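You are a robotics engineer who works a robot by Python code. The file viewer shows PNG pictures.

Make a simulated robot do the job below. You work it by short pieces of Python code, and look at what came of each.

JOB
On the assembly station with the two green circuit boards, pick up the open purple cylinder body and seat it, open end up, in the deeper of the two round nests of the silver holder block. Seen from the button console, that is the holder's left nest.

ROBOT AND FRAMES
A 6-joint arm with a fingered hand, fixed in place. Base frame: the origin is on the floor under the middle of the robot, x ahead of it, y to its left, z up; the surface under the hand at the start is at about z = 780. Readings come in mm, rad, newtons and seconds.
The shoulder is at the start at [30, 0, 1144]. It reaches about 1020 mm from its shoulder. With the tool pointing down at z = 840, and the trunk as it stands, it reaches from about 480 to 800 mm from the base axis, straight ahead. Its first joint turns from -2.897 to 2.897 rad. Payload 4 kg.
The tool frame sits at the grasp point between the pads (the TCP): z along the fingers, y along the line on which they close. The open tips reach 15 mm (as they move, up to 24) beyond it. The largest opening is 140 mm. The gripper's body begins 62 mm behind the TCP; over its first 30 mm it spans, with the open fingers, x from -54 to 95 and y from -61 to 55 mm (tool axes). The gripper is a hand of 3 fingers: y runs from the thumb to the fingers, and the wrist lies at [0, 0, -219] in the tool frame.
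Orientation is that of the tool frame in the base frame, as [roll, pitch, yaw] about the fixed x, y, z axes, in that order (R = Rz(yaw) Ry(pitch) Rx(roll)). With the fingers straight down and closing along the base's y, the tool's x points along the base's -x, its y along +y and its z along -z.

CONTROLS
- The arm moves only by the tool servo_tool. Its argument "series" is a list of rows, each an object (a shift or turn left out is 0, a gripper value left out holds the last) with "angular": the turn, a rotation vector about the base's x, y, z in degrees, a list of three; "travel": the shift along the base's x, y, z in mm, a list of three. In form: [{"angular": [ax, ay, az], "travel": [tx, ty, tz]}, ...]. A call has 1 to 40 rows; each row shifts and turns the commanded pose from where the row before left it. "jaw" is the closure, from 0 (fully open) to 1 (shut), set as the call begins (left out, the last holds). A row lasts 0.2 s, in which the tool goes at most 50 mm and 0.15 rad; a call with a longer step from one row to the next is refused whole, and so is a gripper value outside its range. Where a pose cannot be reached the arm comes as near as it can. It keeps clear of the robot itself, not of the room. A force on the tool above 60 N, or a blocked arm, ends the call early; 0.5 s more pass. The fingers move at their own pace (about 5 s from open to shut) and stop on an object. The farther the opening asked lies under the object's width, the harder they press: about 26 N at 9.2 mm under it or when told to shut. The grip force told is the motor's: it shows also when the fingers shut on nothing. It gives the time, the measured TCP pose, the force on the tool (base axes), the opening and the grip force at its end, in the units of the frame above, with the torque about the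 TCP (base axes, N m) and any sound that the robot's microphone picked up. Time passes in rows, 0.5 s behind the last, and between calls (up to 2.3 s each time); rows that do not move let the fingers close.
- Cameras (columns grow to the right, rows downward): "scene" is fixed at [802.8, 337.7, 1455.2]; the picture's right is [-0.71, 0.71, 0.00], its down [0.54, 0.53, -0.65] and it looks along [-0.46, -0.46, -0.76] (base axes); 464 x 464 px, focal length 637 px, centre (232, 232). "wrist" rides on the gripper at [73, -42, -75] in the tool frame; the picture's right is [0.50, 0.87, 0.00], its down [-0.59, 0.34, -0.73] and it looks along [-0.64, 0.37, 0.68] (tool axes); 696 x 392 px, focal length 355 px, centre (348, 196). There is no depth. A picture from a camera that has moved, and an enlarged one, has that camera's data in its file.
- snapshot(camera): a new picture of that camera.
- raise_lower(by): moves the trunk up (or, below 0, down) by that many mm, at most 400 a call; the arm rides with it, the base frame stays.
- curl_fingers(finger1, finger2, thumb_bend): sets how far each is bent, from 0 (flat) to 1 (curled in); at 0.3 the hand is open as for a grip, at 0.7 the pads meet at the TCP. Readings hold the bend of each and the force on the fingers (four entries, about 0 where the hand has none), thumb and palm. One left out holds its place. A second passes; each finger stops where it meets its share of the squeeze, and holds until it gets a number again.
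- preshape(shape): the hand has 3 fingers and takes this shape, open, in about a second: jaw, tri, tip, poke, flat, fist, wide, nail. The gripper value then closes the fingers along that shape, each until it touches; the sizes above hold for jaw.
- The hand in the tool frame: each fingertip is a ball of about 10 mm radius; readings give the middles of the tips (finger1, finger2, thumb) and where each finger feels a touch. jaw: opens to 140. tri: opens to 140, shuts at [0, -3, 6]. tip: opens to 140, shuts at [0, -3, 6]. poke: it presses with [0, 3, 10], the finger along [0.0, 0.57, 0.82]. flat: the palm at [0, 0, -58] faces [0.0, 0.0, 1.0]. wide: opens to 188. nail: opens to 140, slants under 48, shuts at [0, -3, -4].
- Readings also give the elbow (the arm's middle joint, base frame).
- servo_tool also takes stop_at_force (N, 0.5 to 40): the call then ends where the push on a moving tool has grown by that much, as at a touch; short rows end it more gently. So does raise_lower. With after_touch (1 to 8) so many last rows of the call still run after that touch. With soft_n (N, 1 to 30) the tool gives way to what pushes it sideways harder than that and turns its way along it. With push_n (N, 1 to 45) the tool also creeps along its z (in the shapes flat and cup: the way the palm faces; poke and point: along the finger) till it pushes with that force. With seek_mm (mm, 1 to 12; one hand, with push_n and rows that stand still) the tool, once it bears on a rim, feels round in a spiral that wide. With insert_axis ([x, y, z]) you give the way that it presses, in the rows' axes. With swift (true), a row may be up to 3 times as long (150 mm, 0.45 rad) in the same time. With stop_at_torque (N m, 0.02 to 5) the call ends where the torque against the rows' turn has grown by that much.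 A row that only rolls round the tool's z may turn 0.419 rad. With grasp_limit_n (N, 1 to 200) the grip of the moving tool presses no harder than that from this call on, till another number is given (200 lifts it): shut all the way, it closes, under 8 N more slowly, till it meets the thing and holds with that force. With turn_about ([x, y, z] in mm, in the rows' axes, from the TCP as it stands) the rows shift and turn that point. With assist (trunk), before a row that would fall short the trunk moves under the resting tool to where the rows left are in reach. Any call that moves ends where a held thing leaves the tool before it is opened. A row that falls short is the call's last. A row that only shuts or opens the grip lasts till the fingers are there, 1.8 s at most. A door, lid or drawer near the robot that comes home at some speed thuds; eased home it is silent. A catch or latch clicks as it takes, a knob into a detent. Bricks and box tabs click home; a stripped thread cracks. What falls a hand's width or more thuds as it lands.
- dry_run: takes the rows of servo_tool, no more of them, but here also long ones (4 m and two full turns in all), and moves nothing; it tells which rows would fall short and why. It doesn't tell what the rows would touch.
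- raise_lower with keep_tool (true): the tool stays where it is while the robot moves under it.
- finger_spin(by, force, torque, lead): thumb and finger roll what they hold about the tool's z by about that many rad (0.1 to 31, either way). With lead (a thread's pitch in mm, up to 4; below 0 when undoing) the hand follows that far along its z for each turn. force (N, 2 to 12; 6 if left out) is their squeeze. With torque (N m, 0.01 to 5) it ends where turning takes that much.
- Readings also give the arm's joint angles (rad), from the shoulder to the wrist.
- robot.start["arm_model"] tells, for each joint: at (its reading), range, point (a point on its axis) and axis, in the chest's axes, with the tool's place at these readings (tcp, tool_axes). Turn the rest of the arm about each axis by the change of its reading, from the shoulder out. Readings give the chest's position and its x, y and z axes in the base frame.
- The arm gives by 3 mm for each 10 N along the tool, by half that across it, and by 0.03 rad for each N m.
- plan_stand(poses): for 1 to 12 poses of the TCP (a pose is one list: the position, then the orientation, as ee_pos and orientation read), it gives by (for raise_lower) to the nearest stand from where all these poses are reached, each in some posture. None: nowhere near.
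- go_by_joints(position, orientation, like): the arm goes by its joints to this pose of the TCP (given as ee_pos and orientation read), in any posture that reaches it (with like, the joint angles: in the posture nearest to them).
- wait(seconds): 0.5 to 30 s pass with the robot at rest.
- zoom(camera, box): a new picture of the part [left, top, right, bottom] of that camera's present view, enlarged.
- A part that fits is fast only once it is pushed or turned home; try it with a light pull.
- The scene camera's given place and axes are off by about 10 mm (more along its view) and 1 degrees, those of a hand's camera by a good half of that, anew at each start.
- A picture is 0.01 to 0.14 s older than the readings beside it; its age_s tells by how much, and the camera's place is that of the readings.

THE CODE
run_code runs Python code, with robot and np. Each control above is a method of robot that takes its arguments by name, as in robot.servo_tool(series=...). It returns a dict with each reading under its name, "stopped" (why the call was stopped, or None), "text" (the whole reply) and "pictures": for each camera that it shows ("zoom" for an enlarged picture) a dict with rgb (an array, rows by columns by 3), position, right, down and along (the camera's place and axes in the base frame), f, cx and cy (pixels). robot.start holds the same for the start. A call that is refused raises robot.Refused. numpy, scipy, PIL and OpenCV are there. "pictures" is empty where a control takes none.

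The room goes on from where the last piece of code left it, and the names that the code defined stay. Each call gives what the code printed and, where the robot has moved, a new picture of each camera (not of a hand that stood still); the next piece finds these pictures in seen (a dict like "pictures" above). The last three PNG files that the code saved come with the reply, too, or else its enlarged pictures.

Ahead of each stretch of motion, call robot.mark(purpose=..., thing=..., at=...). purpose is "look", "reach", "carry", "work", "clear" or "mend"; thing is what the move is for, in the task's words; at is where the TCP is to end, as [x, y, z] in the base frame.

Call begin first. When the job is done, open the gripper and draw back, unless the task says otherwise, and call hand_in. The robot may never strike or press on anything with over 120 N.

Request:
begin()

```text
The code runs in /workdir/runs/start0.
clock: 0.0
ee_pos: [578.9, -83.5, 1060.0]
orientation: [3.141, 0.001, -3.141]
force: [-0.6, 0.1, 0.7]
wrist_torque: [0.04, -0.01, -0.01]
gripper_width: 139.9
grasp_force: 0.0
shape: jaw
bend: [0.3, 0.3, 0.3]
finger forces: [0.0, 0.0, 0.1, 0.0, 0.1, 0.0]
fingertips: [[69.8, 39.6, 6.9], [-69.7, 40.5, 6.1], [0.4, -79.3, 6.6]]
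joint angles: [0.152, 0.499, 0.0, 2.154, 0.0, 1.571, -1.723]
elbow: [200.5, -27.1, 1462.6]
trunk travel left (down, up): [-143.0, 447.0]
chest position: [0.4, -0.6, 1143.6]
chest axes: [[1.0, -0.0002, -0.0002], [0.0002, 1.0, 0.0], [0.0002, 0.0, 1.0]]
at 0 s; pictures: scene, wrist
```

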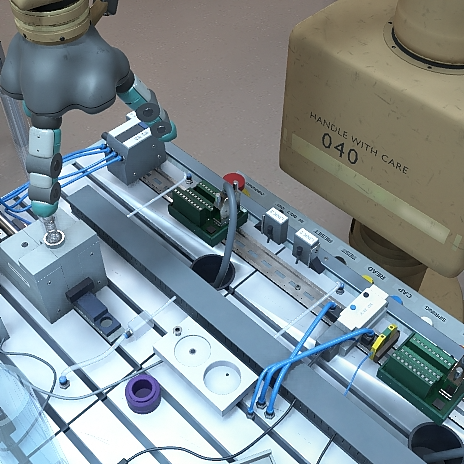

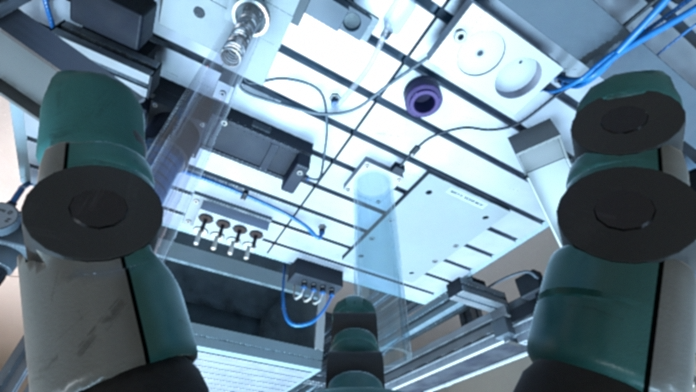

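```python
from PIL import Image
print(robot.start.keys())
for k,p in robot.start['pictures'].items():
    print(k,{a:b for a,b in p.items() if a!='rgb'})
print(robot.start['arm_model'])
z1=robot.zoom(camera='scene',box=[110,300,270,460])
z2=robot.zoom(camera='wrist',box=[390,0,570,140])
z3=robot.zoom(camera='scene',box=[0,0,464,464])
for z in (z1,z2,z3):
    p=z['pictures']['zoom'];print(p['rgb'].shape,{a:b for a,b in p.items() if a!='rgb'})
```

```text
dict_keys(['stopped', 'text', 'clock', 'ee_pos', 'orientation', 'force', 'wrist_torque', 'gripper_width', 'grasp_force', 'shape', 'bend', 'finger forces', 'fingertips', 'joint angles', 'elbow', 'trunk travel left (down, up)', 'chest position', 'chest axes', 'pictures', 'arm_model'])
scene {'position': array([ 802.8,  337.7, 1455.2]), 'right': array([-0.7052,  0.709 ,  0.    ]), 'down': array([ 0.5361,  0.5333, -0.6544]), 'along': array([-0.464 , -0.4615, -0.7561]), 'f': 637.4, 'cx': 232.0, 'cy': 232.0, 'age_s': 0.021}
wrist {'position': array([ 504. , -126.5, 1134.7]), 'right': array([-0.4995,  0.8662,  0.0018]), 'down': array([0.5892, 0.3382, 0.7338]), 'along': array([ 0.635 ,  0.3676, -0.6794]), 'f': 355.4, 'cx': 348.0, 'cy': 196.0, 'age_s': 0.042}
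{'at': [0.15202, 0.49951, 0.0, 2.15374, 0.0, 1.5708, -1.72264], 'range': [[-2.86234, 2.86234], [-0.90757, 1.46608], [0.0, 0.0], [0.48869, 2.9147], [-2.86234, 2.86234], [-2.00713, 2.00713], [-3.00197, 3.00197]], 'point': [[29.8, 0.0, -165.4], [29.7, 0.0, 0.3], [81.4, -8.0, 96.1], [202.0, -26.4, 319.8], [479.3, -68.9, 134.9], [578.2, -84.1, 134.9], [578.2, -84.1, 69.9]], 'axis': [[0.0002, 0.0, -1.0], [0.0, 0.0, 0.0], [0.0, 0.0, 0.0], [0.0, 0.0, 0.0], [0.9885, -0.1514, 0.0002], [0.1514, 0.9885, 0.0], [0.0003, -0.0001, -1.0]], 'slides': [False, False, False, False, False, False, False], 'tcp': [578.2, -84.1, -84.1], 'tool_axes': [[-1.0, 0.0002, -0.0003], [0.0002, 1.0, -0.0001], [0.0003, -0.0001, -1.0]]}
(464, 464, 3) {'position': array([ 802.8,  337.7, 1455.2]), 'right': array([-0.7052,  0.709 ,  0.    ]), 'down': array([ 0.5361,  0.5333, -0.6544]), 'along': array([-0.464 , -0.4615, -0.7561]), 'f': 1848.5, 'cx': 353.8, 'cy': -197.2, 'age_s': 0.021}
(392, 696, 3) {'position': array([ 504. , -126.5, 1134.7]), 'right': array([-0.4995,  0.8662,  0.0018]), 'down': array([0.5892, 0.3382, 0.7338]), 'along': array([ 0.635 ,  0.3676, -0.6794]), 'f': 995.1, 'cx': -21.6, 'cy': 548.8, 'age_s': 0.042}
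(464, 464, 3) {'position': array([ 802.8,  337.7, 1455.2]), 'right': array([-0.7052,  0.709 ,  0.    ]), 'down': array([ 0.5361,  0.5333, -0.6544]), 'along': array([-0.464 , -0.4615, -0.7561]), 'f': 637.4, 'cx': 232.0, 'cy': 232.0, 'age_s': 0.021}
at 0 s; pictures: 002_zoom.png, 003_zoom.png, 004_zoom.png
```

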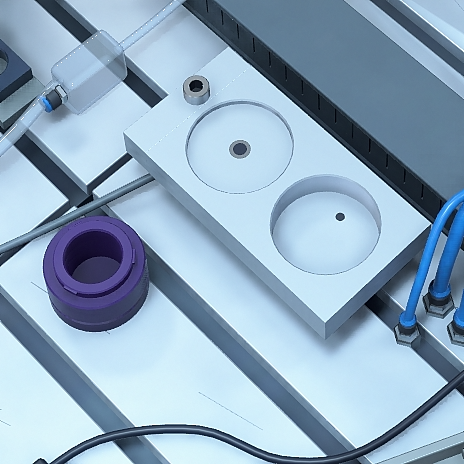

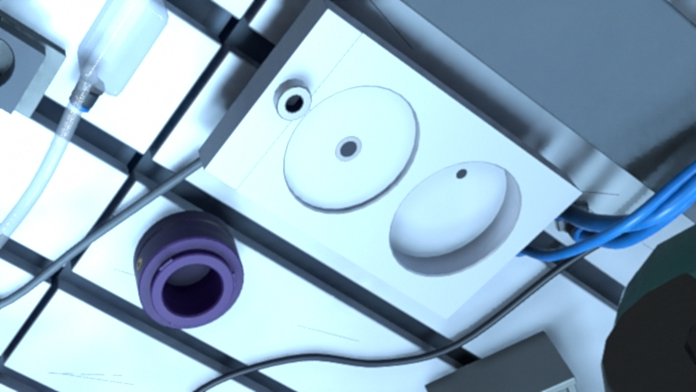

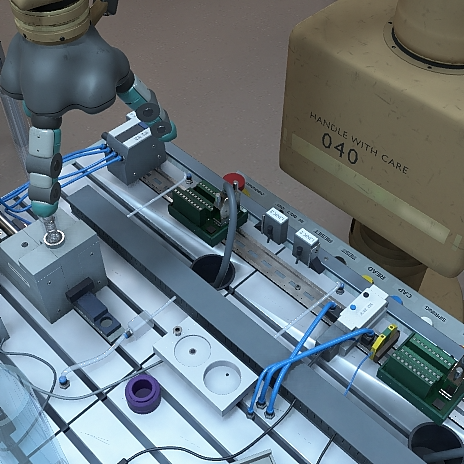

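```python
def ray(p,u,v):
    d=p['along']+p['right']*(u-p['cx'])/p['f']+p['down']*(v-p['cy'])/p['f']
    return p['position'],d/np.linalg.norm(d)
def onz(p,u,v,z):
    o,d=ray(p,u,v); return o+d*(z-o[2])/d[2]
def tri(*rs):
    A=np.zeros((3,3));b=np.zeros(3)
    for o,d in rs:
        M=np.eye(3)-np.outer(d,d);A+=M;b+=M@o
    x=np.linalg.solve(A,b)
    return x,[np.linalg.norm(np.cross(x-o,d)) for o,d in rs]
def proj(p,X):
    d=np.asarray(X,float)-p['position']
    return np.stack([p['cx']+p['f']*(d@p['right'])/(d@p['along']),p['cy']+p['f']*(d@p['down'])/(d@p['along'])],-1)
S1=z1['pictures']['zoom'];W1=z2['pictures']['zoom']
np.set_printoptions(precision=2,suppress=True)
pairs={'body top':((92,255),(193,288)),'pin':((197,85),(294,102)),'shallow hole':((240,149),(348,149)),'deep rim':((326,224),(455,218)),'corner a':((326,321),(447,319)),'corner b':((124,133),(204,168)),'corner c':((436,219),(582,194))}
for k,(a,b) in pairs.items():
    print(k,tri(ray(S1,*a),ray(W1,*b)))
zs=[robot.zoom(camera='scene',box=[115,366,171,422]),robot.zoom(camera='wrist',box=[383,66,463,126]),robot.zoom(camera='scene',box=[190,345,260,415])]
SB,WB,SN=[z['pictures']['zoom'] for z in zs]
```

```text
body top (array([639.92,  40.17, 820.95]), [np.float64(1.9610945330301353), np.float64(1.961094533029994)])
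pin (array([568.07,  18.97, 834.43]), [np.float64(1.097725762637843), np.float64(1.0977257626379584)])
shallow hole (array([572.48,  48.17, 826.24]), [np.float64(1.2606222140850007), np.float64(1.2606222140847823)])
deep rim (array([571.81,  95.38, 827.99]), [np.float64(1.5910375381577584), np.float64(1.5910375381577035)])
corner a (array([599.88, 123.49, 829.83]), [np.float64(1.2829463464575732), np.float64(1.2829463464577895)])
corner b (array([599.96,  11.8 , 827.6 ]), [np.float64(1.3708758327694366), np.float64(1.3708758327694746)])
corner c (array([543.59, 123.45, 830.45]), [np.float64(0.1359383183762719), np.float64(0.13593831837631187)])
at 0 s; pictures: 005_zoom.png, 006_zoom.png, 007_zoom.png
```

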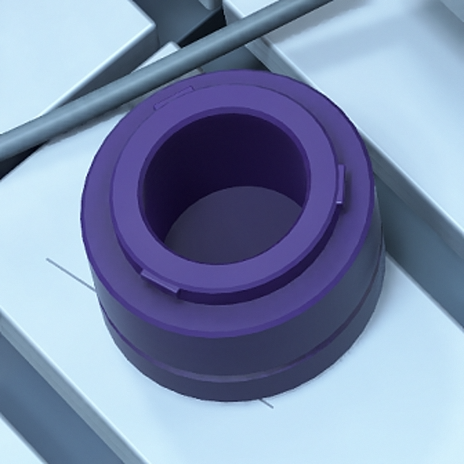

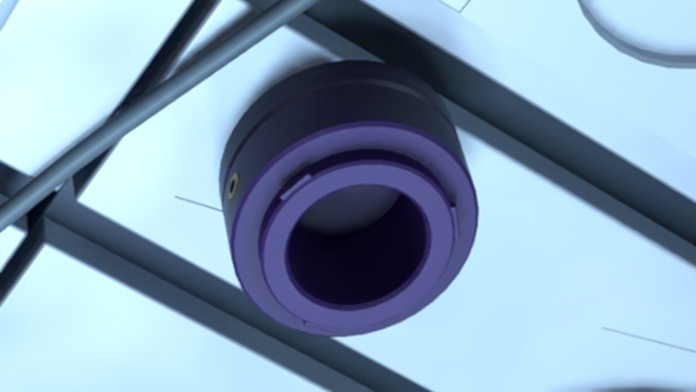

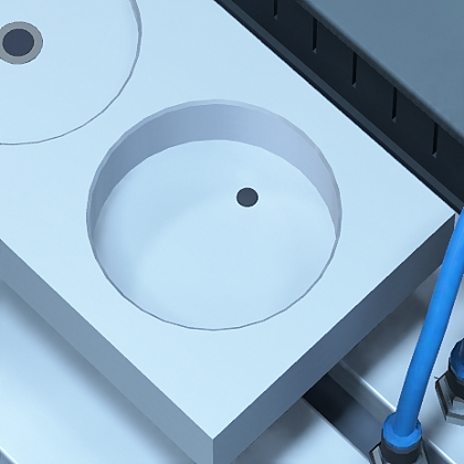

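```python
zs=[robot.zoom(camera='wrist',box=[300,100,620,380]),robot.zoom(camera='wrist',box=[80,0,440,280]),robot.zoom(camera='scene',box=[0,200,264,464])]
WA,WL,SA=[z['pictures']['zoom'] for z in zs]
W0=robot.start['pictures']['wrist'];S0=robot.start['pictures']['scene']
for uv in [(375,185),(385,355),(535,135),(470,190),(215,90),(237,50)]:
    print(uv,[onz(W0,*uv,z) for z in (795,850,900,1000)])
```

```text
(375, 185) [array([784.1 ,  78.17, 795.  ]), array([738.75,  45.03, 850.  ]), array([697.52,  14.91, 900.  ]), array([ 615.07,  -45.34, 1000.  ])]
(385, 355) [array([1323.52,  463.1 ,  795.  ]), array([1190.83,  367.64,  850.  ]), array([1070.21,  280.86,  900.  ]), array([ 828.96,  107.29, 1000.  ])]
(535, 135) [array([618.47, 196.7 , 795.  ]), array([599.93, 144.37, 850.  ]), array([583.08,  96.8 , 900.  ]), array([ 549.39,    1.66, 1000.  ])]
(470, 190) [array([726.93, 197.5 , 795.  ]), array([690.84, 145.05, 850.  ]), array([658.02,  97.36, 900.  ]), array([ 592.4 ,    1.98, 1000.  ])]
(215, 90) [array([ 748.19, -148.2 ,  795.  ]), array([ 708.66, -144.69,  850.  ]), array([ 672.71, -141.49,  900.  ]), array([ 600.83, -135.1 , 1000.  ])]
(237, 50) [array([ 694.01, -140.99,  795.  ]), array([ 663.25, -138.65,  850.  ]), array([ 635.28, -136.51,  900.  ]), array([ 579.35, -132.25, 1000.  ])]
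at 0 s; pictures: 008_zoom.png, 009_zoom.png, 010_zoom.png
```

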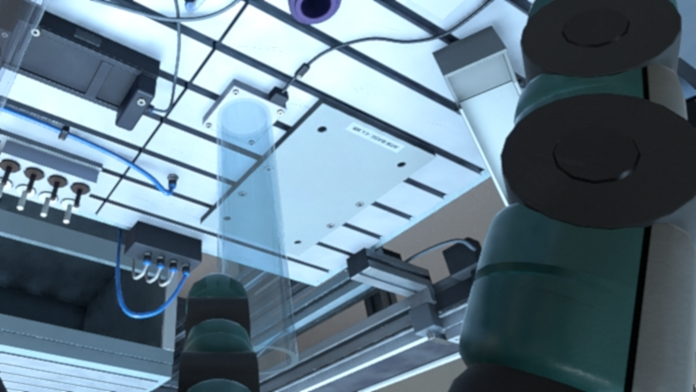

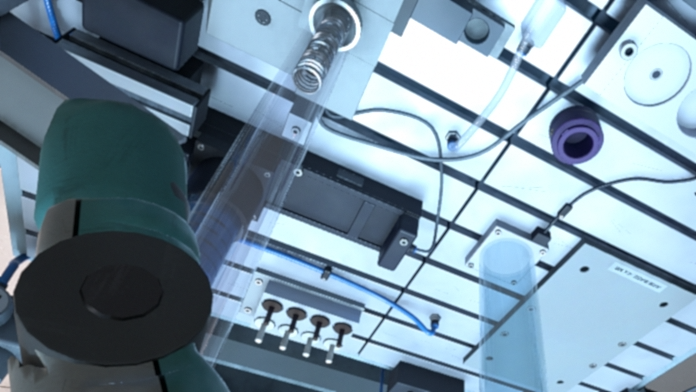

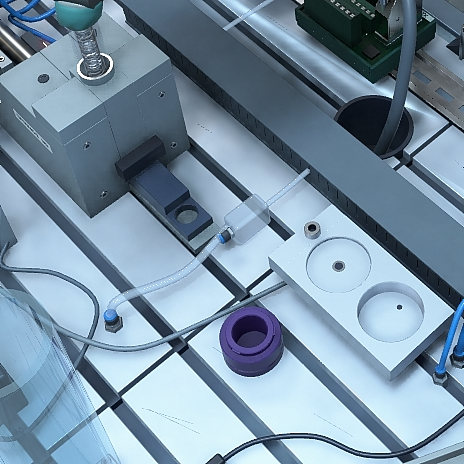

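```python
import cv2
from scipy.optimize import least_squares
from scipy.ndimage import map_coordinates, gaussian_filter
def circ(c,r,n=360):
    t=np.linspace(0,2*np.pi,n,endpoint=False)
    return np.c_[c[0]+r*np.cos(t),c[1]+r*np.sin(t),np.full(n,c[2])]
def fitc(p,pts,z):
    P=np.array([onz(p,u,v,z)[:2] for u,v in pts])
    r=least_squares(lambda x:np.linalg.norm(P-x[:2],axis=1)-x[2],[*P.mean(0),20])
    return r.x,np.abs(r.fun).max()
# scene body
inner=[(143,200),(225,113),(306,180),(225,265),(165,137),(283,135),(285,237),(165,243)]
collar=[(110,195),(225,85),(339,180),(225,293),(300,263),(140,115)]
shoulder=[(80,215),(225,70),(375,195),(228,338),(130,305),(330,300),(120,112),(330,103)]
bottom=[(235,401),(160,383),(310,378),(120,347),(360,330),(383,270)]
floor=[(240,186),(200,197),(170,225),(280,192),(302,208)]
for nm,pts in [('inner',inner),('collar',collar),('shoulder',shoulder),('bottom',bottom),('floor',floor)]:
    print(nm,[ (z,fitc(SB,pts,z)[0]) for z in (821,816,795,790)])
winner=[(289,255),(362,184),(427,235),(352,305),(310,207),(410,200),(405,282),(305,290)]
wsh=[(231,240),(362,122),(478,215),(340,336),(270,160),(445,150),(440,293),(255,300)]
for nm,pts in [('inner',winner),('shoulder',wsh)]:
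    print('W',nm,[ (z,fitc(WB,pts,z)[0]) for z in (821,816,795,790)])
rim=[(86,215),(212,99),(342,215),(213,330),(125,131),(303,131),(303,297),(124,297)]
nfl=[(213,139),(150,156),(110,193),(280,154),(322,193)]
for nm,pts in [('rim',rim),('nfl',nfl)]:
    print(nm,[ (z,fitc(SN,pts,z)[0]) for z in (828,820,817,815)])
zs=[robot.zoom(camera='scene',box=[200,364,300,464]),robot.zoom(camera='wrist',box=[470,70,630,230]),robot.zoom(camera='scene',box=[0,40,200,240])]
SC,WC,SH=[z['pictures']['zoom'] for z in zs]
```

```text
inner [(821, array([641.87,  39.97,  10.77])), (816, array([640.6 ,  37.63,  10.85])), (795, array([635.27,  27.77,  11.21])), (790, array([634.  ,  25.42,  11.3 ]))]
collar [(821, array([641.8 ,  39.76,  15.15])), (816, array([640.53,  37.42,  15.27])), (795, array([635.2 ,  27.55,  15.77])), (790, array([633.93,  25.2 ,  15.89]))]
shoulder [(821, array([642.69,  41.76,  19.25])), (816, array([641.42,  39.43,  19.4 ])), (795, array([636.12,  29.63,  20.04])), (790, array([634.86,  27.3 ,  20.19]))]
bottom [(821, array([647.48,  50.23,  18.3 ])), (816, array([646.26,  47.97,  18.44])), (795, array([641.12,  38.45,  19.05])), (790, array([639.89,  36.18,  19.19]))]
floor [(821, array([647.14,  49.21,  10.64])), (816, array([645.91,  46.93,  10.72])), (795, array([640.76,  37.38,  11.08])), (790, array([639.53,  35.1 ,  11.16]))]
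W inner [(821, array([639.06,  41.59,  10.69])), (816, array([641.22,  44.27,  10.86])), (795, array([650.26,  55.52,  11.58])), (790, array([652.41,  58.2 ,  11.75]))]
W shoulder [(821, array([637.52,  39.53,  18.79])), (816, array([639.65,  42.18,  19.09])), (795, array([648.59,  53.29,  20.34])), (790, array([650.72,  55.94,  20.64]))]
rim [(828, array([573.19,  94.42,  20.97])), (820, array([570.26,  91.32,  21.24])), (817, array([569.16,  90.15,  21.34])), (815, array([568.43,  89.38,  21.41]))]
nfl [(828, array([577.73,  99.4 ,  20.22])), (820, array([574.86,  96.36,  20.48])), (817, array([573.78,  95.22,  20.58])), (815, array([573.06,  94.46,  20.64]))]
at 0 s; pictures: 011_zoom.png, 012_zoom.png, 013_zoom.png
```

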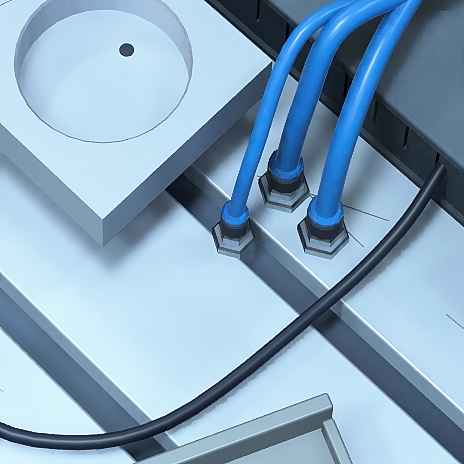

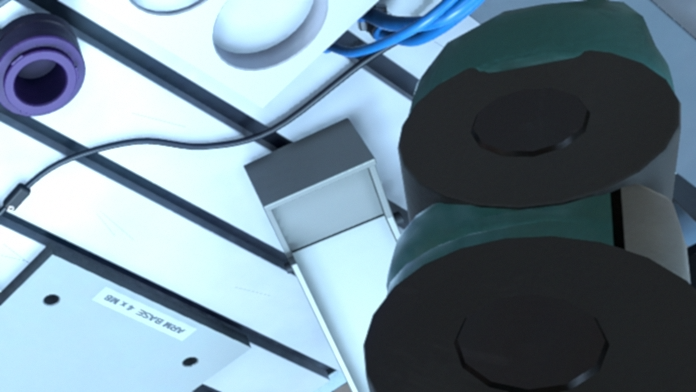

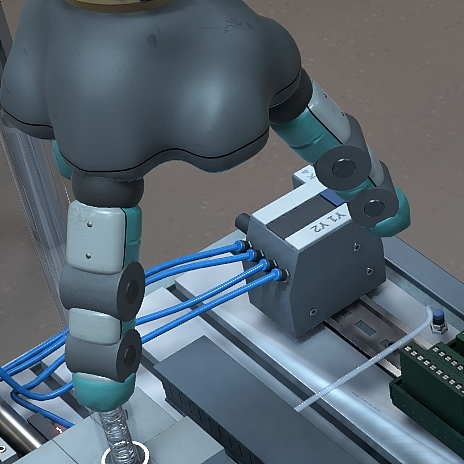

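```python
from scipy.spatial.transform import Rotation as Rot
cmd={'p':np.array(robot.start['ee_pos'],float),'yaw':0.0}
def rows_to(p,yaw,n):
    s=np.linspace(0,1,n+1); s=s*s*(3-2*s); ds=np.diff(s)
    dp=np.array(p,float)-cmd['p']; dy=yaw-cmd['yaw']
    return [{'travel':list(map(float,dp*d)),'angular':[0,0,float(dy*d)]} for d in ds]
def move(p,yaw,n,**kw):
    r=robot.servo_tool(series=rows_to(p,yaw,n),**kw)
    cmd['p']=np.array(p,float);cmd['yaw']=yaw
    print(r['text']); return r
print(robot.dry_run(series=rows_to([644,45,810],-30,4))['text'])
robot.mark(purpose='reach',thing='open purple cylinder body',at=[644,45,810])
r1=move([644,45,895],-30,13,jaw=0.57)
```

```text
every row is in reach
fingertips at the last pose, as now bent (base frame): [[603.0, 114.0, 804.0], [724.0, 44.0, 804.0], [604.0, -25.0, 804.0]]
clock: 3.0
ee_pos: [642.4, 44.3, 893.2]
orientation: [-3.14, -0.001, 2.616]
force: [0.0, 0.2, -0.2]
wrist_torque: [0.04, -0.01, 0.0]
gripper_width: 60.0
grasp_force: 0.0
shape: jaw
bend: [0.53, 0.53, 0.53]
finger forces: [0.1, 0.1, 0.0, 0.1, 0.1, 0.0]
fingertips: [[34.8, 20.5, 4.2], [-34.5, 20.5, 5.3], [0.9, -40.0, 6.3]]
joint angles: [-0.073, 0.923, 0.0, 2.412, 0.0, 1.573, -0.972]
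elbow: [318.9, 21.5, 1363.8]
joints allow a turn about the tool's z of: [3.84, -1.92]
trunk travel left (down, up): [-143.0, 447.0]
chest position: [0.4, -0.4, 1143.6]
chest axes: [[1.0, 0.0, -0.0002], [0.0, 1.0, -0.0002], [0.0002, 0.0002, 1.0]]
at 3 s; pictures: scene, wrist
```

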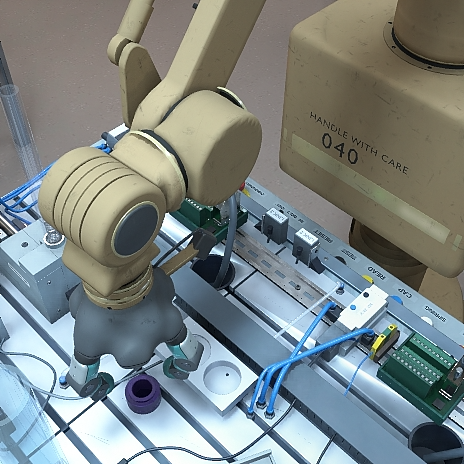

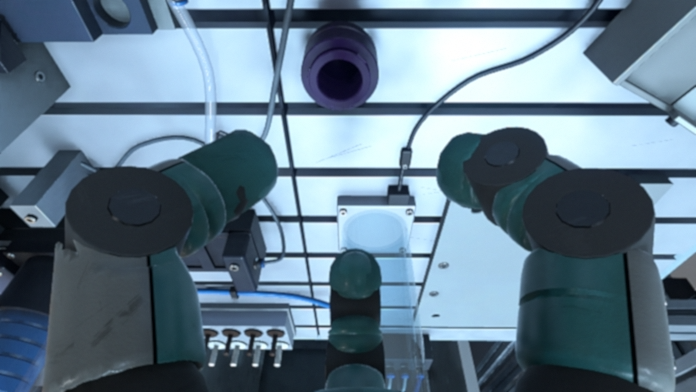

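```python
W2=seen['wrist'];S2=seen['scene']
print({a:b for a,b in W2.items() if a!='rgb'})
zs=[robot.zoom(camera='wrist',box=[250,15,430,116]),robot.zoom(camera='scene',box=[55,300,215,460]),robot.zoom(camera='wrist',box=[190,100,530,300])]
WB2,SH2,WF2=[z['pictures']['zoom'] for z in zs]
```

```text
{'position': array([558.2,  44.7, 968.1]), 'right': array([0., 1., 0.]), 'down': array([ 0.68, -0.  ,  0.73]), 'along': array([ 0.73, -0.  , -0.68]), 'f': 355.4, 'cx': 348.0, 'cy': 196.0, 'age_s': 0.043}
at 3 s; pictures: 017_zoom.png, 018_zoom.png, 019_zoom.png
```

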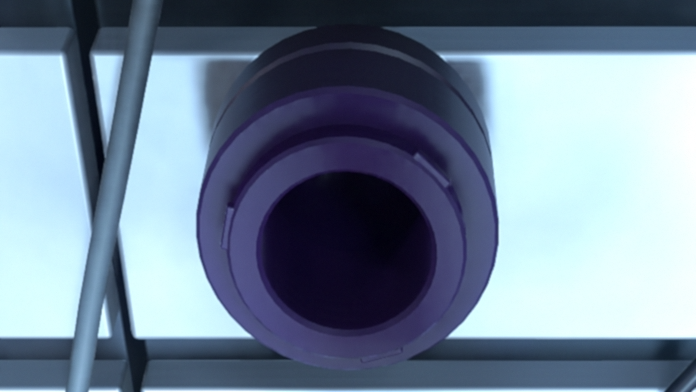

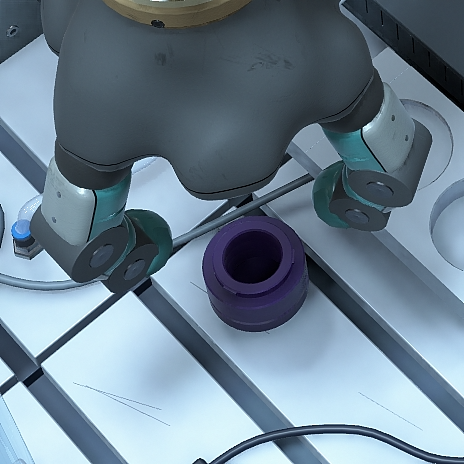

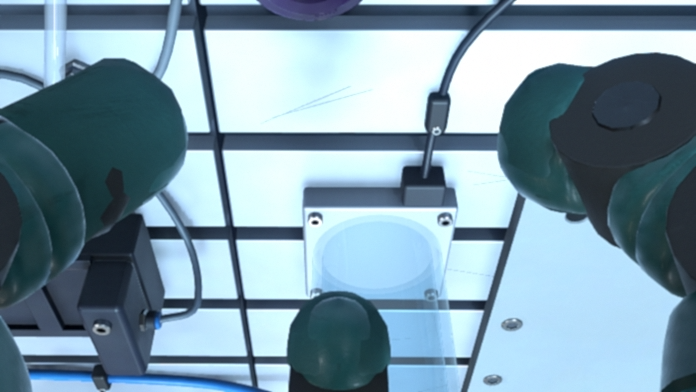

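```python
def tool(r): return np.array(r['ee_pos'],float),Rot.from_euler('xyz',r['orientation']).as_matrix()
def corr(p,e):
    R=np.c_[p['right'],p['down'],p['along']]
    R2=R@Rot.from_rotvec(e[3:]).as_matrix()
    q=dict(p);q['position']=p['position']+R@e[:3];q['right'],q['down'],q['along']=R2.T
    return q
def iss(p): return p['position'][2]>1400
obs={
 'pin':[(S1,197,85),(W1,294,102)],
 'sh':[(S1,240,149),(W1,348,149)],
 'ca':[(S1,326,321),(W1,447,319)],
 'cb':[(S1,124,133),(W1,204,168)],
 'cc':[(S1,436,219),(W1,582,194)],
 'nh':[(S1,340.5,216.5),(W1,461.5,174)],
 's1':[(WF2,315,218),(WA,236,91)],
 's2':[(WF2,445,219),(WA,282,112)],
 's3':[(WF2,317,294),(WA,208,124)],
 's4':[(WF2,431,295),(WA,252,142)],
 'p1':[(WF2,512,324),(WA,243,191)],
 'p2':[(WF2,492,380),(WA,227,218)],
 'con':[(WF2,436,131),(WA,301,73)],
 'blk':[(WF2,101,328),(WA,141,103)],
 'k1':[(WB2,93,53),(SB,172,42),(W1,153,160)],
 'k2':[(WB2,134,338),(SH2,150,278),(W1,72,270)],
 'sc':[(WF2,273,118),(SH2,75,383),(W1,50,374)],
}
circs={
 'inner':[(SB,inner),(WB,winner),(WB2,[(262,250),(347,172),(432,250),(347,328),(287,195),(407,195),(407,305),(287,305)])],
 'shoulder':[(SB,shoulder),(WB,wsh),(WB2,[(196,232),(347,86),(498,232),(347,370),(240,130),(454,130),(450,333),(243,330)])],
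 'rim':[(SN,rim),(W1,[(389,238),(475,161),(521,198),(437,276),(420,183),(490,252)])],
}
t1,R1=tool(r1)
known=[(WF2,(131,138),t1+R1@np.array([0,-40,5.5])),(WF2,(553,138),t1+R1@np.array([34.6,20.3,5.0])),(WF2,(339,341),t1+R1@np.array([-34.6,20.3,5.3]))]
for p,uv,X in known: print(uv,proj(p,X))
def solveBA(known_w=1.0,verbose=True):
    names=list(obs);cn=list(circs)
    x0=[np.zeros(12)]+[tri(*[ray(p,u,v) for p,u,v in obs[k]])[0] for k in names]
    for k in cn:
        p,pts=circs[k][0];c=fitc(p,pts,810)[0];x0.append([c[0],c[1],810,c[2]])
    x0=np.concatenate(x0)
    def res(x):
        es,ew=x[:6],x[6:12];out=[es/np.array([8,8,14,.014,.014,.014]),ew/np.array([4,4,7,.008,.008,.008])]
        C=lambda p:corr(p,es if iss(p) else ew)
        for i,k in enumerate(names):
            for p,u,v in obs[k]:
                out.append((proj(C(p),x[12+3*i:15+3*i])-[u,v])/p['f']/(0.001 if iss(p) else 0.002))
        o=12+3*len(names)
        for i,k in enumerate(cn):
            c=x[o+4*i:o+4*i+4]
            for p,pts in circs[k]:
                q=C(p);P=np.array([onz(q,u,v,c[2])[:2] for u,v in pts])
                out.append((np.linalg.norm(P-c[:2],axis=1)-c[3])/0.4)
        for p,uv,X in known:
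            out.append(known_w*(proj(C(p),X)-uv)/p['f']/0.01)
        return np.concatenate(out)
    r=least_squares(res,x0,loss='soft_l1',x_scale='jac');x=r.x
    sd=np.sqrt(np.diag(np.linalg.inv(r.jac.T@r.jac)))
    o=12+3*len(names)
    P={k:x[12+3*i:15+3*i] for i,k in enumerate(names)};P.update({k:x[o+4*i:o+4*i+4] for i,k in enumerate(cn)})
    if verbose:
        print('cost',r.cost,'es',x[:3],np.degrees(x[3:6]),'ew',x[6:9],np.degrees(x[9:12]),sd[6:9])
        for k in P: print(k,P[k])
        print(sd[o:])
    return x[:6],x[6:12],P
es,ew,P=solveBA(0.0)
im=WF2['rgb'].copy()
for p,uv,X in known:
    for q,col in ((p,(255,0,0)),(corr(p,ew),(255,255,0))):
        c=proj(q,X);rad=10*q['f']/((X-q['position'])@q['along'])
        cv2.circle(im,tuple(int(a) for a in c),int(rad),col,1)
Image.fromarray(im).save('a.png')
```

```text
(131, 138) [84.64 82.71]
(553, 138) [561.34  85.92]
(339, 341) [323.81 310.08]
cost 69.05319335182404 es [ -0.3   -3.44 -13.73] [ 0.26  0.57 -0.61] ew [ -2.7   -6.98 -17.22] [ 0.43 -0.37  0.23] [3.61 8.49 8.33]
pin [556.27  14.37 823.55]
sh [560.86  44.82 815.33]
ca [589.75 123.14 819.75]
cb [589.6    6.78 816.01]
cc [531.29 122.89 821.21]
nh [549.79  91.15 806.21]
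s1 [745.77  36.39 797.79]
s2 [743.6   86.34 800.81]
s3 [797.86  36.24 797.18]
s4 [795.06  86.21 800.03]
p1 [919.42 156.88 737.65]
p2 [938.66 142.98 765.78]
con [702.85  78.93 795.3 ]
blk [770.11 -45.02 832.09]
k1 [615.57   2.74 784.29]
k2 [660.13   2.21 783.  ]
sc [706.26  21.41 785.05]
inner [631.93  36.94 808.92  11.17]
shoulder [631.94  36.9  805.07  20.05]
rim [560.9   93.87 818.77  21.73]
[ 3.65  3.16 10.87  0.14  3.66  3.17 10.89  0.23  4.24  3.57 10.89  0.24]
at 3 s; pictures: a.png
```

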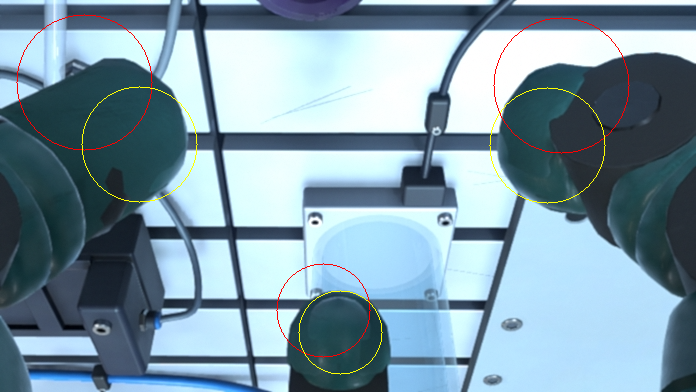

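```python
for k in ('p1','p2'): obs.pop(k,None)
levels=[['ca','cb','cc','rim'],['s1','s2','s3','s4'],['k1','k2','sc']]
known=[(WF2,(118,128),known[0][2]),(WF2,(567,133),known[1][2]),(WF2,(339,341),known[2][2])]
def solveBA(known_w=1.0,verbose=True,r20=None):
    names=list(obs);cn=list(circs)
    x0=[np.zeros(12)]+[tri(*[ray(p,u,v) for p,u,v in obs[k]])[0] for k in names]
    for k in cn:
        p,pts=circs[k][0];c=fitc(p,pts,810)[0];x0.append([c[0],c[1],810,c[2]])
    x0=np.concatenate(x0);o=12+3*len(names)
    def unpack(x):
        P={k:x[12+3*i:15+3*i] for i,k in enumerate(names)};P.update({k:x[o+4*i:o+4*i+4] for i,k in enumerate(cn)});return P
    def res(x,show=False):
        es,ew=x[:6],x[6:12];out=[es/np.array([8,8,14,.014,.014,.014]),ew/np.array([5,5,9,.008,.008,.008])]
        C=lambda p:corr(p,es if iss(p) else ew)
        P=unpack(x)
        for k in names:
            for p,u,v in obs[k]:
                out.append((proj(C(p),P[k])-[u,v])/p['f']/(0.0007 if iss(p) else 0.0015))
                if show: print(k,out[-1],end='; ')
        for k in cn:
            c=P[k]
            for p,pts in circs[k]:
                q=C(p);Q=np.array([onz(q,u,v,c[2])[:2] for u,v in pts])
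                out.append((np.linalg.norm(Q-c[:2],axis=1)-c[3])/0.4)
                if show: print('\n',k,out[-1],end='')
        for p,uv,X in known:
            out.append(known_w*(proj(C(p),X)-uv)/p['f']/(0.002 if iss(p) else 0.012))
            if show: print('\n known',out[-1],end='')
        for L in levels:
            z=np.array([P[k][2] for k in L]);out.append((z-z.mean())/0.3)
        out.append((P['inner'][:2]-P['shoulder'][:2])/0.1)
        if r20: out.append([(P['shoulder'][3]-r20)/0.05])
        return np.concatenate(out)
    r=least_squares(res,x0,loss='soft_l1',f_scale=2,x_scale='jac');x=r.x
    sd=np.sqrt(np.diag(np.linalg.inv(r.jac.T@r.jac)))
    P=unpack(x)
    print('cost',r.cost,'es',x[:3],np.degrees(x[3:6]),'ew',x[6:9],np.degrees(x[9:12]),sd[6:9])
    for k in P:
        if verbose or k in cn+['k1','ca','cb']: print(k,P[k])
    print(sd[o:])
    if verbose: res(x,True);print()
    return x[:6],x[6:12],P
_=solveBA(0.0,False)
es,ew,P=solveBA(1.0)
im=WF2['rgb'].copy()
for p,uv,X in known:
    q=corr(p,ew)
    c=proj(q,X);rad=10*q['f']/((X-q['position'])@q['along'])
    cv2.circle(im,tuple(int(a) for a in c),int(rad),(255,255,0),1)
Image.fromarray(im).save('a.png')
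im=cv2.resize(SH2['rgb'],None,fx=2,fy=2,interpolation=cv2.INTER_CUBIC)
for p,uv,X in known:
    q=corr(SH2,es)
    c=proj(q,X);rad=10*q['f']/((X-q['position'])@q['along']);print(c)
    cv2.circle(im,tuple(int(2*a) for a in c),int(2*rad),(255,255,0),1)
Image.fromarray(im).save('b.png')
```

```text
cost 92.466945906491 es [  0.27   3.71 -14.39] [ 0.61  0.32 -0.34] ew [ -0.27  -3.93 -14.65] [ 0.18 -0.74 -0.68] [3.06 4.78 5.48]
ca [593.93 122.95 818.88]
cb [594.2    7.05 818.56]
k1 [620.17   2.78 786.31]
inner [636.39  37.2  810.36  11.14]
shoulder [636.4   37.18 806.56  19.99]
rim [565.3   93.63 818.66  21.65]
[2.63 2.58 6.4  0.12 2.63 2.59 6.41 0.17 3.07 3.   6.44 0.19]
cost 93.88322367137053 es [-2.06  6.49 -6.76] [ 0.39  0.29 -0.15] ew [-0.86 -5.6  -7.67] [ 0.45 -0.98 -0.65] [1.07 0.94 2.32]
pin [564.02  13.73 818.89]
sh [568.58  43.76 810.33]
ca [597.04 121.34 813.27]
cb [597.09   6.17 812.98]
cc [538.85 121.46 813.35]
nh [557.58  89.5  800.44]
s1 [751.8   35.57 794.16]
s2 [751.53  85.74 794.24]
s3 [802.74  35.46 794.13]
s4 [802.18  85.56 794.21]
con [709.29  77.55 790.41]
blk [776.51 -44.49 829.29]
k1 [622.93   1.6  780.6 ]
k2 [666.87   1.3  780.47]
sc [713.44  20.21 780.72]
inner [639.1   35.92 804.82  11.07]
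shoulder [639.11  35.9  801.    19.87]
rim [568.53  92.33 813.07  21.51]
[1.51 0.9  1.95 0.1  1.51 0.9  1.97 0.14 1.71 1.24 2.09 0.15]
pin [ 0.09 -0.02]; pin [-0.08  0.02]; sh [ 0.28 -0.07]; sh [-0.24  0.07]; ca [0.21 0.42]; ca [-0.35 -0.59]; cb [-0.16 -1.18]; cb [0.37 0.96]; cc [-1.74  2.05]; cc [ 1.08 -1.52]; nh [ 0.29 -0.09]; nh [-0.26  0.07]; s1 [-0.2   0.02]; s1 [0.3  0.22]; s2 [0.69 0.15]; s2 [-1.12 -1.14]; s3 [-0.58 -0.01]; s3 [0.82 0.7 ]; s4 [ 0.23 -0.09]; s4 [-0.39 -0.15]; con [-0.4  -0.95]; con [0.08 3.6 ]; blk [0.38 0.8 ]; blk [-0.12 -1.75]; k1 [ 0.41 -1.32]; k1 [ 0.32 -0.6 ]; k1 [-9.68 13.81]; k2 [ 0.92 -0.13]; k2 [-1.31 -2.16]; k2 [0.26 0.32]; sc [-1.61  1.01]; sc [4.85 3.16]; sc [-0.43 -1.41]; 
 inner [-0.56  0.37 -0.05  0.57  1.09 -0.77  0.79 -0.79]
 inner [-0.12  0.16 -0.05  0.75  0.03 -0.44  0.23  0.46]
 inner [-0.23  0.07  0.08 -0.6  -0.46  0.45 -0.76 -0.17]
 shoulder [-0.44  0.02  0.47  0.19 -2.18  2.53  2.03 -0.73]
 shoulder [ 0.36 -0.19 -0.27  0.43  0.68 -1.68 -0.61 -0.66]
 shoulder [ 0.15  0.49 -0.17  0.23 -0.73  0.31 -0.46  0.63]
 rim [ 0.51  0.03 -0.07  0.49  0.64 -0.18  0.22  0.54]
 rim [-0.85  0.32  0.92 -0.02 -1.22 -2.03]
 known [0.34 0.15]
 known [-0.36  0.44]
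 known [-0.11 -0.68]
[218.35  71.74]
[345.81 192.45]
[145.11 239.96]
at 3 s; pictures: a.png, b.png
```

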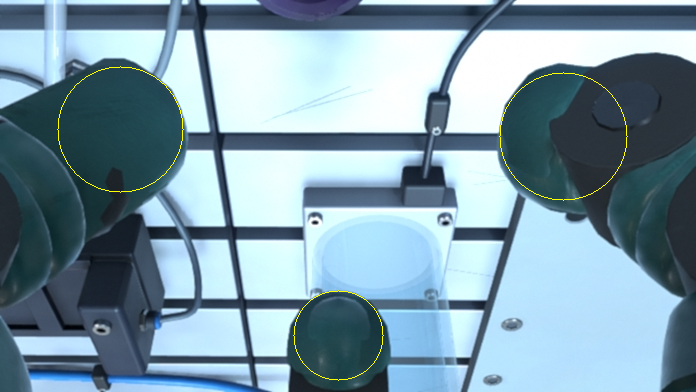

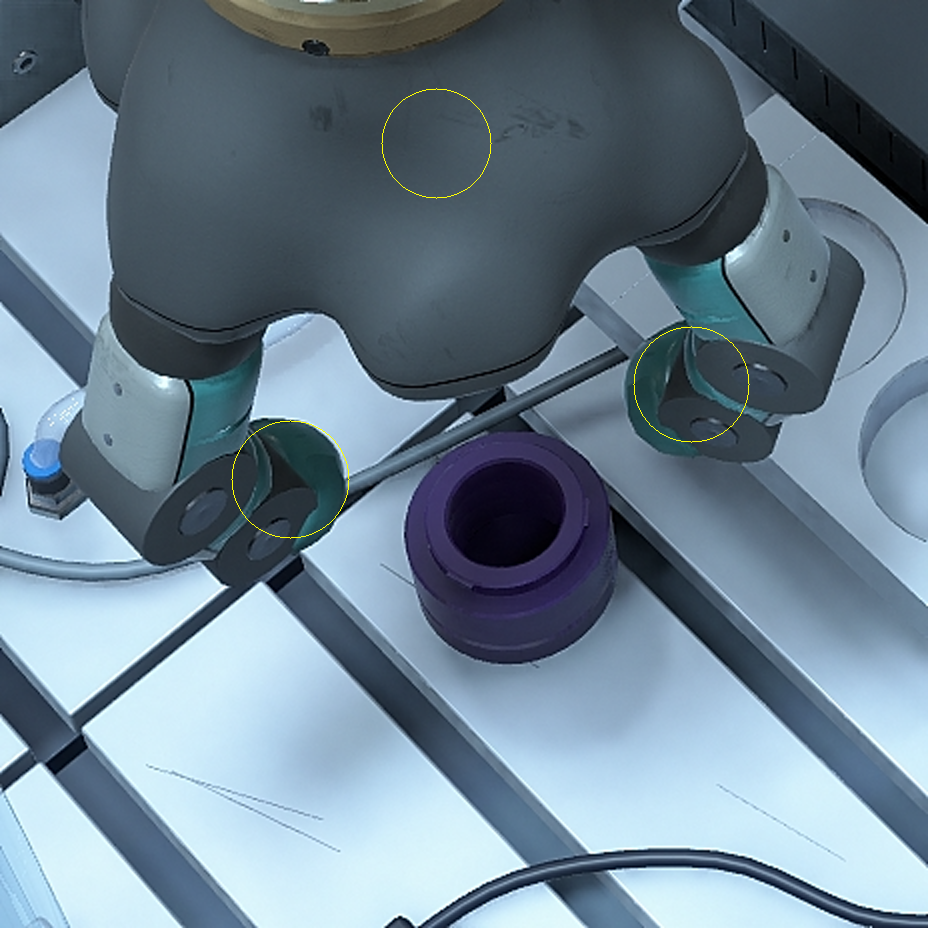

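```python
obs['k1']=obs['k1'][:2];obs['sc']=[obs['sc'][0],obs['sc'][2]]
es,ew,P=solveBA(1.0,False)
C=lambda p:corr(p,es if iss(p) else ew)
# knuckles of finger1
rad=R1@np.array([.866,.5,0]);tan=R1@np.array([.5,-.866,0])
for nm,uw,us in [('mid',(589,208),(380,190)),('dist',(501,153),(357,216))]:
    for w in (10,12,14):
        out=[]
        for p,uv,s in ((W2,uw,1),(SH2,us,-1)):
            o,d=ray(C(p),*uv);X=o+d*((s*w-(o-t1)@tan)/(d@tan));out.append(np.array([(X-t1)@rad,t1[2]-X[2]]))
        print(nm,w,out)
def poly(pts,n=200):
    pts=np.array(pts,float);s=np.r_[0,np.cumsum(np.linalg.norm(np.diff(pts,axis=0),axis=1))];t=np.linspace(0,s[-1],n)
    return np.c_[np.interp(t,s,pts[:,0]),np.interp(t,s,pts[:,1])]
def curve3d(pa,A,pb,B):
    rb=[ray(C(pb),*b) for b in poly(B)]
    for a in A:
        ra=ray(C(pa),*a);c=[tri(ra,r) for r in rb];i=np.argmin([e[1][0] for e in c]);print(a,c[i][0],round(c[i][1][0],2),i)
print('cable')
curve3d(W2,[(291,0),(286,25),(279,60),(273,95),(268,125)],SA,[(285,287),(250,300),(220,313),(180,333),(150,344),(125,348),(95,344),(60,330)])
zs=[robot.zoom(camera='scene',box=[220,290,380,450]),robot.zoom(camera='wrist',box=[0,100,348,296])]
SHO=zs[0]['pictures']['zoom']
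Image.fromarray(cv2.resize(W0['rgb'][0:130,516:696],None,fx=5,fy=5,interpolation=cv2.INTER_CUBIC)).save('a.png')
Image.fromarray(cv2.resize(SHO['rgb'],None,fx=2,fy=2,interpolation=cv2.INTER_CUBIC)).save('b.png')
Image.fromarray(zs[1]['pictures']['zoom']['rgb']).save('c.png')
```

```text
cost 37.072460833137725 es [ 1.95  0.09 -5.96] [-0.18  0.18  0.58] ew [-1.11 -5.53 -7.13] [ 0.5  -0.9  -0.46] [1.05 0.92 2.27]
ca [597.24 121.97 813.22]
cb [596.72   6.71 812.97]
k1 [623.24   1.86 780.67]
inner [638.8   36.14 805.43  11.03]
shoulder [638.82  36.12 801.6   19.79]
rim [568.65  93.19 812.96  21.49]
[1.48 0.87 1.91 0.1  1.48 0.87 1.93 0.13 1.68 1.2  2.04 0.15]
mid 10 [array([ 60.1 , -27.14]), array([ 58.23, -23.52])]
mid 12 [array([ 59.7, -28.5]), array([ 59.09, -27.43])]
mid 14 [array([ 59.3 , -29.86]), array([ 59.95, -31.34])]
dist 10 [array([49.13, -3.37]), array([48.72, -1.36])]
dist 12 [array([49.04, -5.4 ]), array([49.65, -5.43])]
dist 14 [array([48.94, -7.43]), array([50.58, -9.5 ])]
cable
(291, 0) [608.71  12.76 784.18] 0.14 18
(286, 25) [619.53   9.25 785.92] 0.0 32
(279, 60) [637.44   3.19 786.26] 0.06 56
(273, 95) [659.38  -3.84 784.7 ] 0.03 86
(268, 125) [678.98  -9.83 786.82] 0.03 113
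at 3 s; pictures: a.png, b.png, c.png
```

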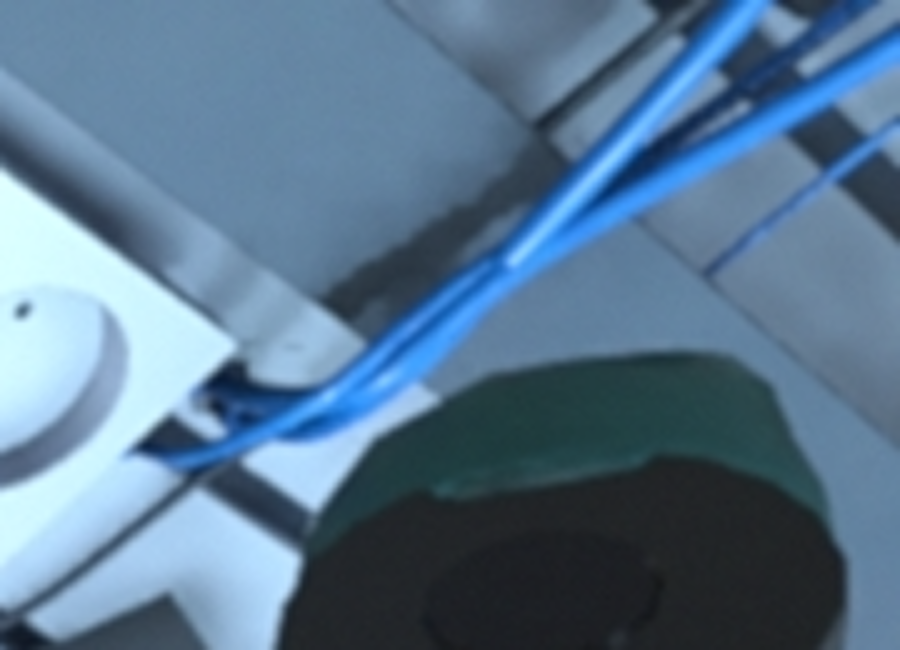

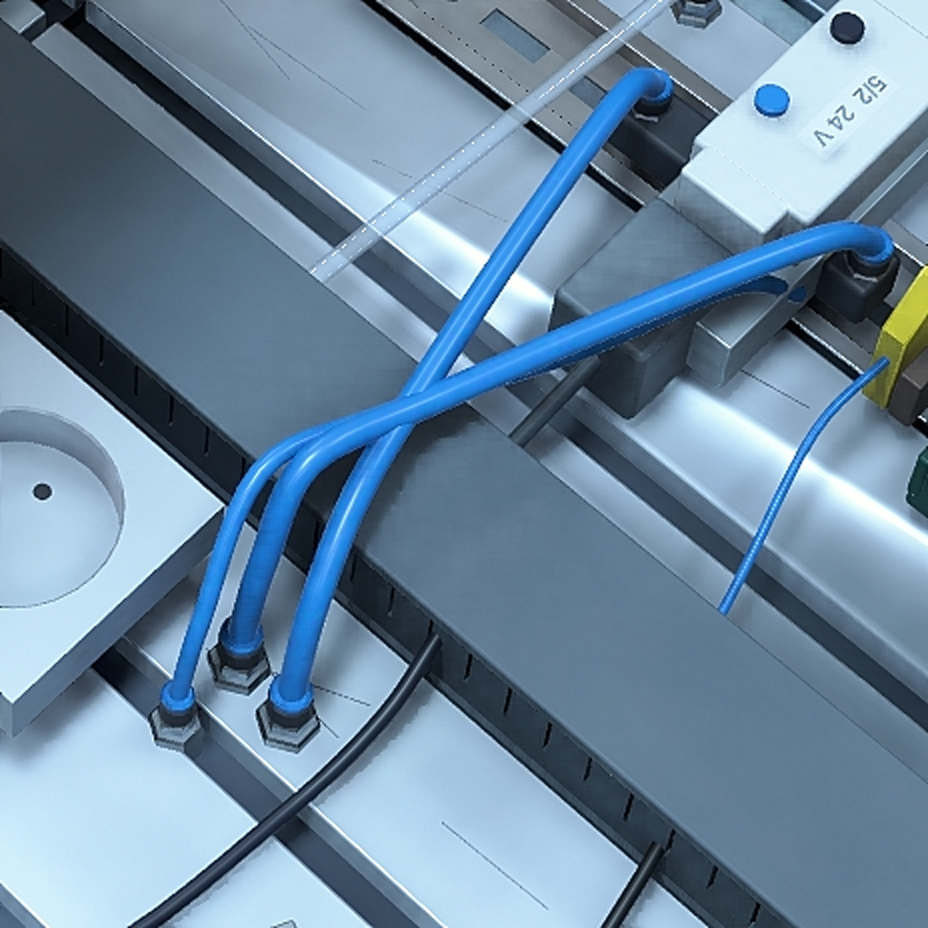

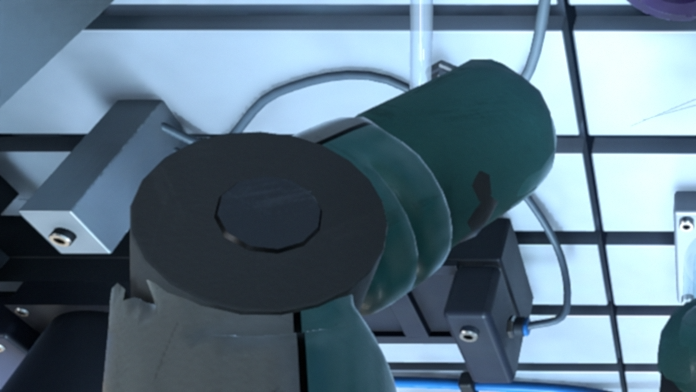

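```python
def xz(pa,a,pb,b):
    (o1,d1),(o2,d2)=ray(C(pa),*a),ray(C(pb),*b)
    t=np.linalg.solve(np.c_[d1[[0,2]],-d2[[0,2]]],(o2-o1)[[0,2]]);return o1+d1*t[0],o2+d2*t[1]
w=lambda u,v:(516+u/5,v/5)
print('duct near top',xz(SHO,(250,333),W0,w(250,250)))
print('duct far top',xz(SHO,(150,131),W0,w(460,60)))
curve3d(SHO,[(89,345),(105,290),(120,248),(140,224),(165,212)],W0,[w(*a) for a in [(140,452),(190,462),(260,435),(340,390),(420,320),(490,265),(630,165),(860,10)]])
print()
curve3d(SHO,[(146,345),(165,280),(190,228),(225,172),(280,90)],W0,[w(*a) for a in [(240,420),(310,425),(390,380),(450,320),(510,260),(630,130),(750,0)]])
r2=move([640.2,36.7,835],-35,7,jaw=0.62)
```

```text
duct near top (array([527.02, 180.81, 808.29]), array([527.02, 112.01, 808.29]))
duct far top (array([487.72,  94.85, 808.36]), array([487.72, 113.84, 808.36]))
(89, 345) [568.01 137.57 797.29] 0.92 0
(105, 290) [556.16 133.12 818.85] 0.09 17
(120, 248) [544.25 129.09 830.19] 0.14 33
(140, 224) [533.28 129.14 834.31] 0.09 50
(165, 212) [521.62 131.6  831.5 ] 0.06 69

(146, 345) [552.6  152.   794.43] 0.04 0
(165, 280) [537.2  146.44 818.39] 0.03 31
(190, 228) [517.61 141.17 826.03] 0.04 68
(225, 172) [490.71 135.53 827.88] 0.07 125
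(280, 90) [456.09 128.06 834.18] 5.48 199
clock: 4.8
ee_pos: [640.4, 34.9, 834.6]
orientation: [3.141, 0.001, 2.534]
force: [0.0, -0.3, -0.4]
wrist_torque: [-0.02, 0.01, -0.01]
gripper_width: 53.7
grasp_force: 0.0
shape: jaw
bend: [0.55, 0.55, 0.55]
finger forces: [0.0, 0.0, 0.0, 0.1, 0.0, 0.0]
fingertips: [[32.0, 18.3, 5.3], [-31.9, 18.5, 5.0], [0.0, -37.0, 4.6]]
joint angles: [-0.058, 1.045, 0.0, 2.519, 0.0, 1.571, -0.906]
elbow: [345.4, 17.8, 1326.8]
joints allow a turn about the tool's z of: [3.84, -2.094]
trunk travel left (down, up): [-143.0, 447.0]
chest position: [0.4, -0.5, 1143.6]
chest axes: [[1.0, 0.0, -0.0003], [0.0, 1.0, -0.0001], [0.0003, 0.0001, 1.0]]
at 5 s; pictures: scene, wrist
```

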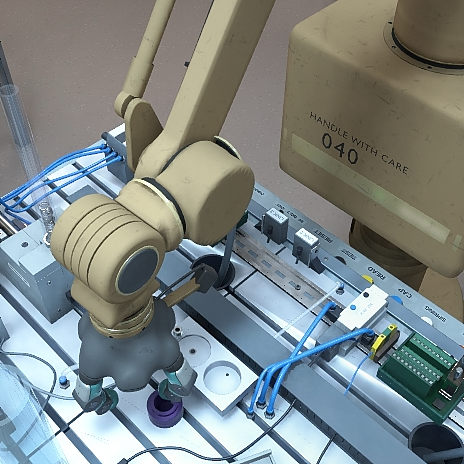

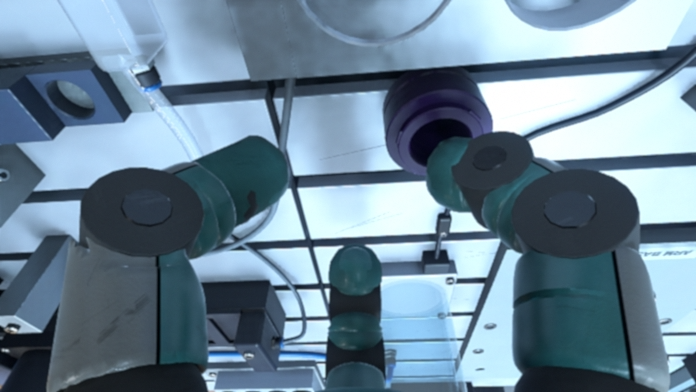

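```python
W3=seen['wrist'];S3=seen['scene']
zs=[robot.zoom(camera='wrist',box=[330,55,570,190]),robot.zoom(camera='scene',box=[135,378,197,440]),robot.zoom(camera='wrist',box=[220,0,696,268])]
WB3,SB3,WH3=[z['pictures']['zoom'] for z in zs]
print(zs[0]['text'])
print(onz(C(W3),444,142,805),onz(C(S3),166,403,805))
```

```text
2.90 times; it has an f, cx and cy of its own
[629.77  68.87 805.  ] [631.5   67.92 805.  ]
at 5 s; pictures: 024_zoom.png, 025_zoom.png, 026_zoom.png
```

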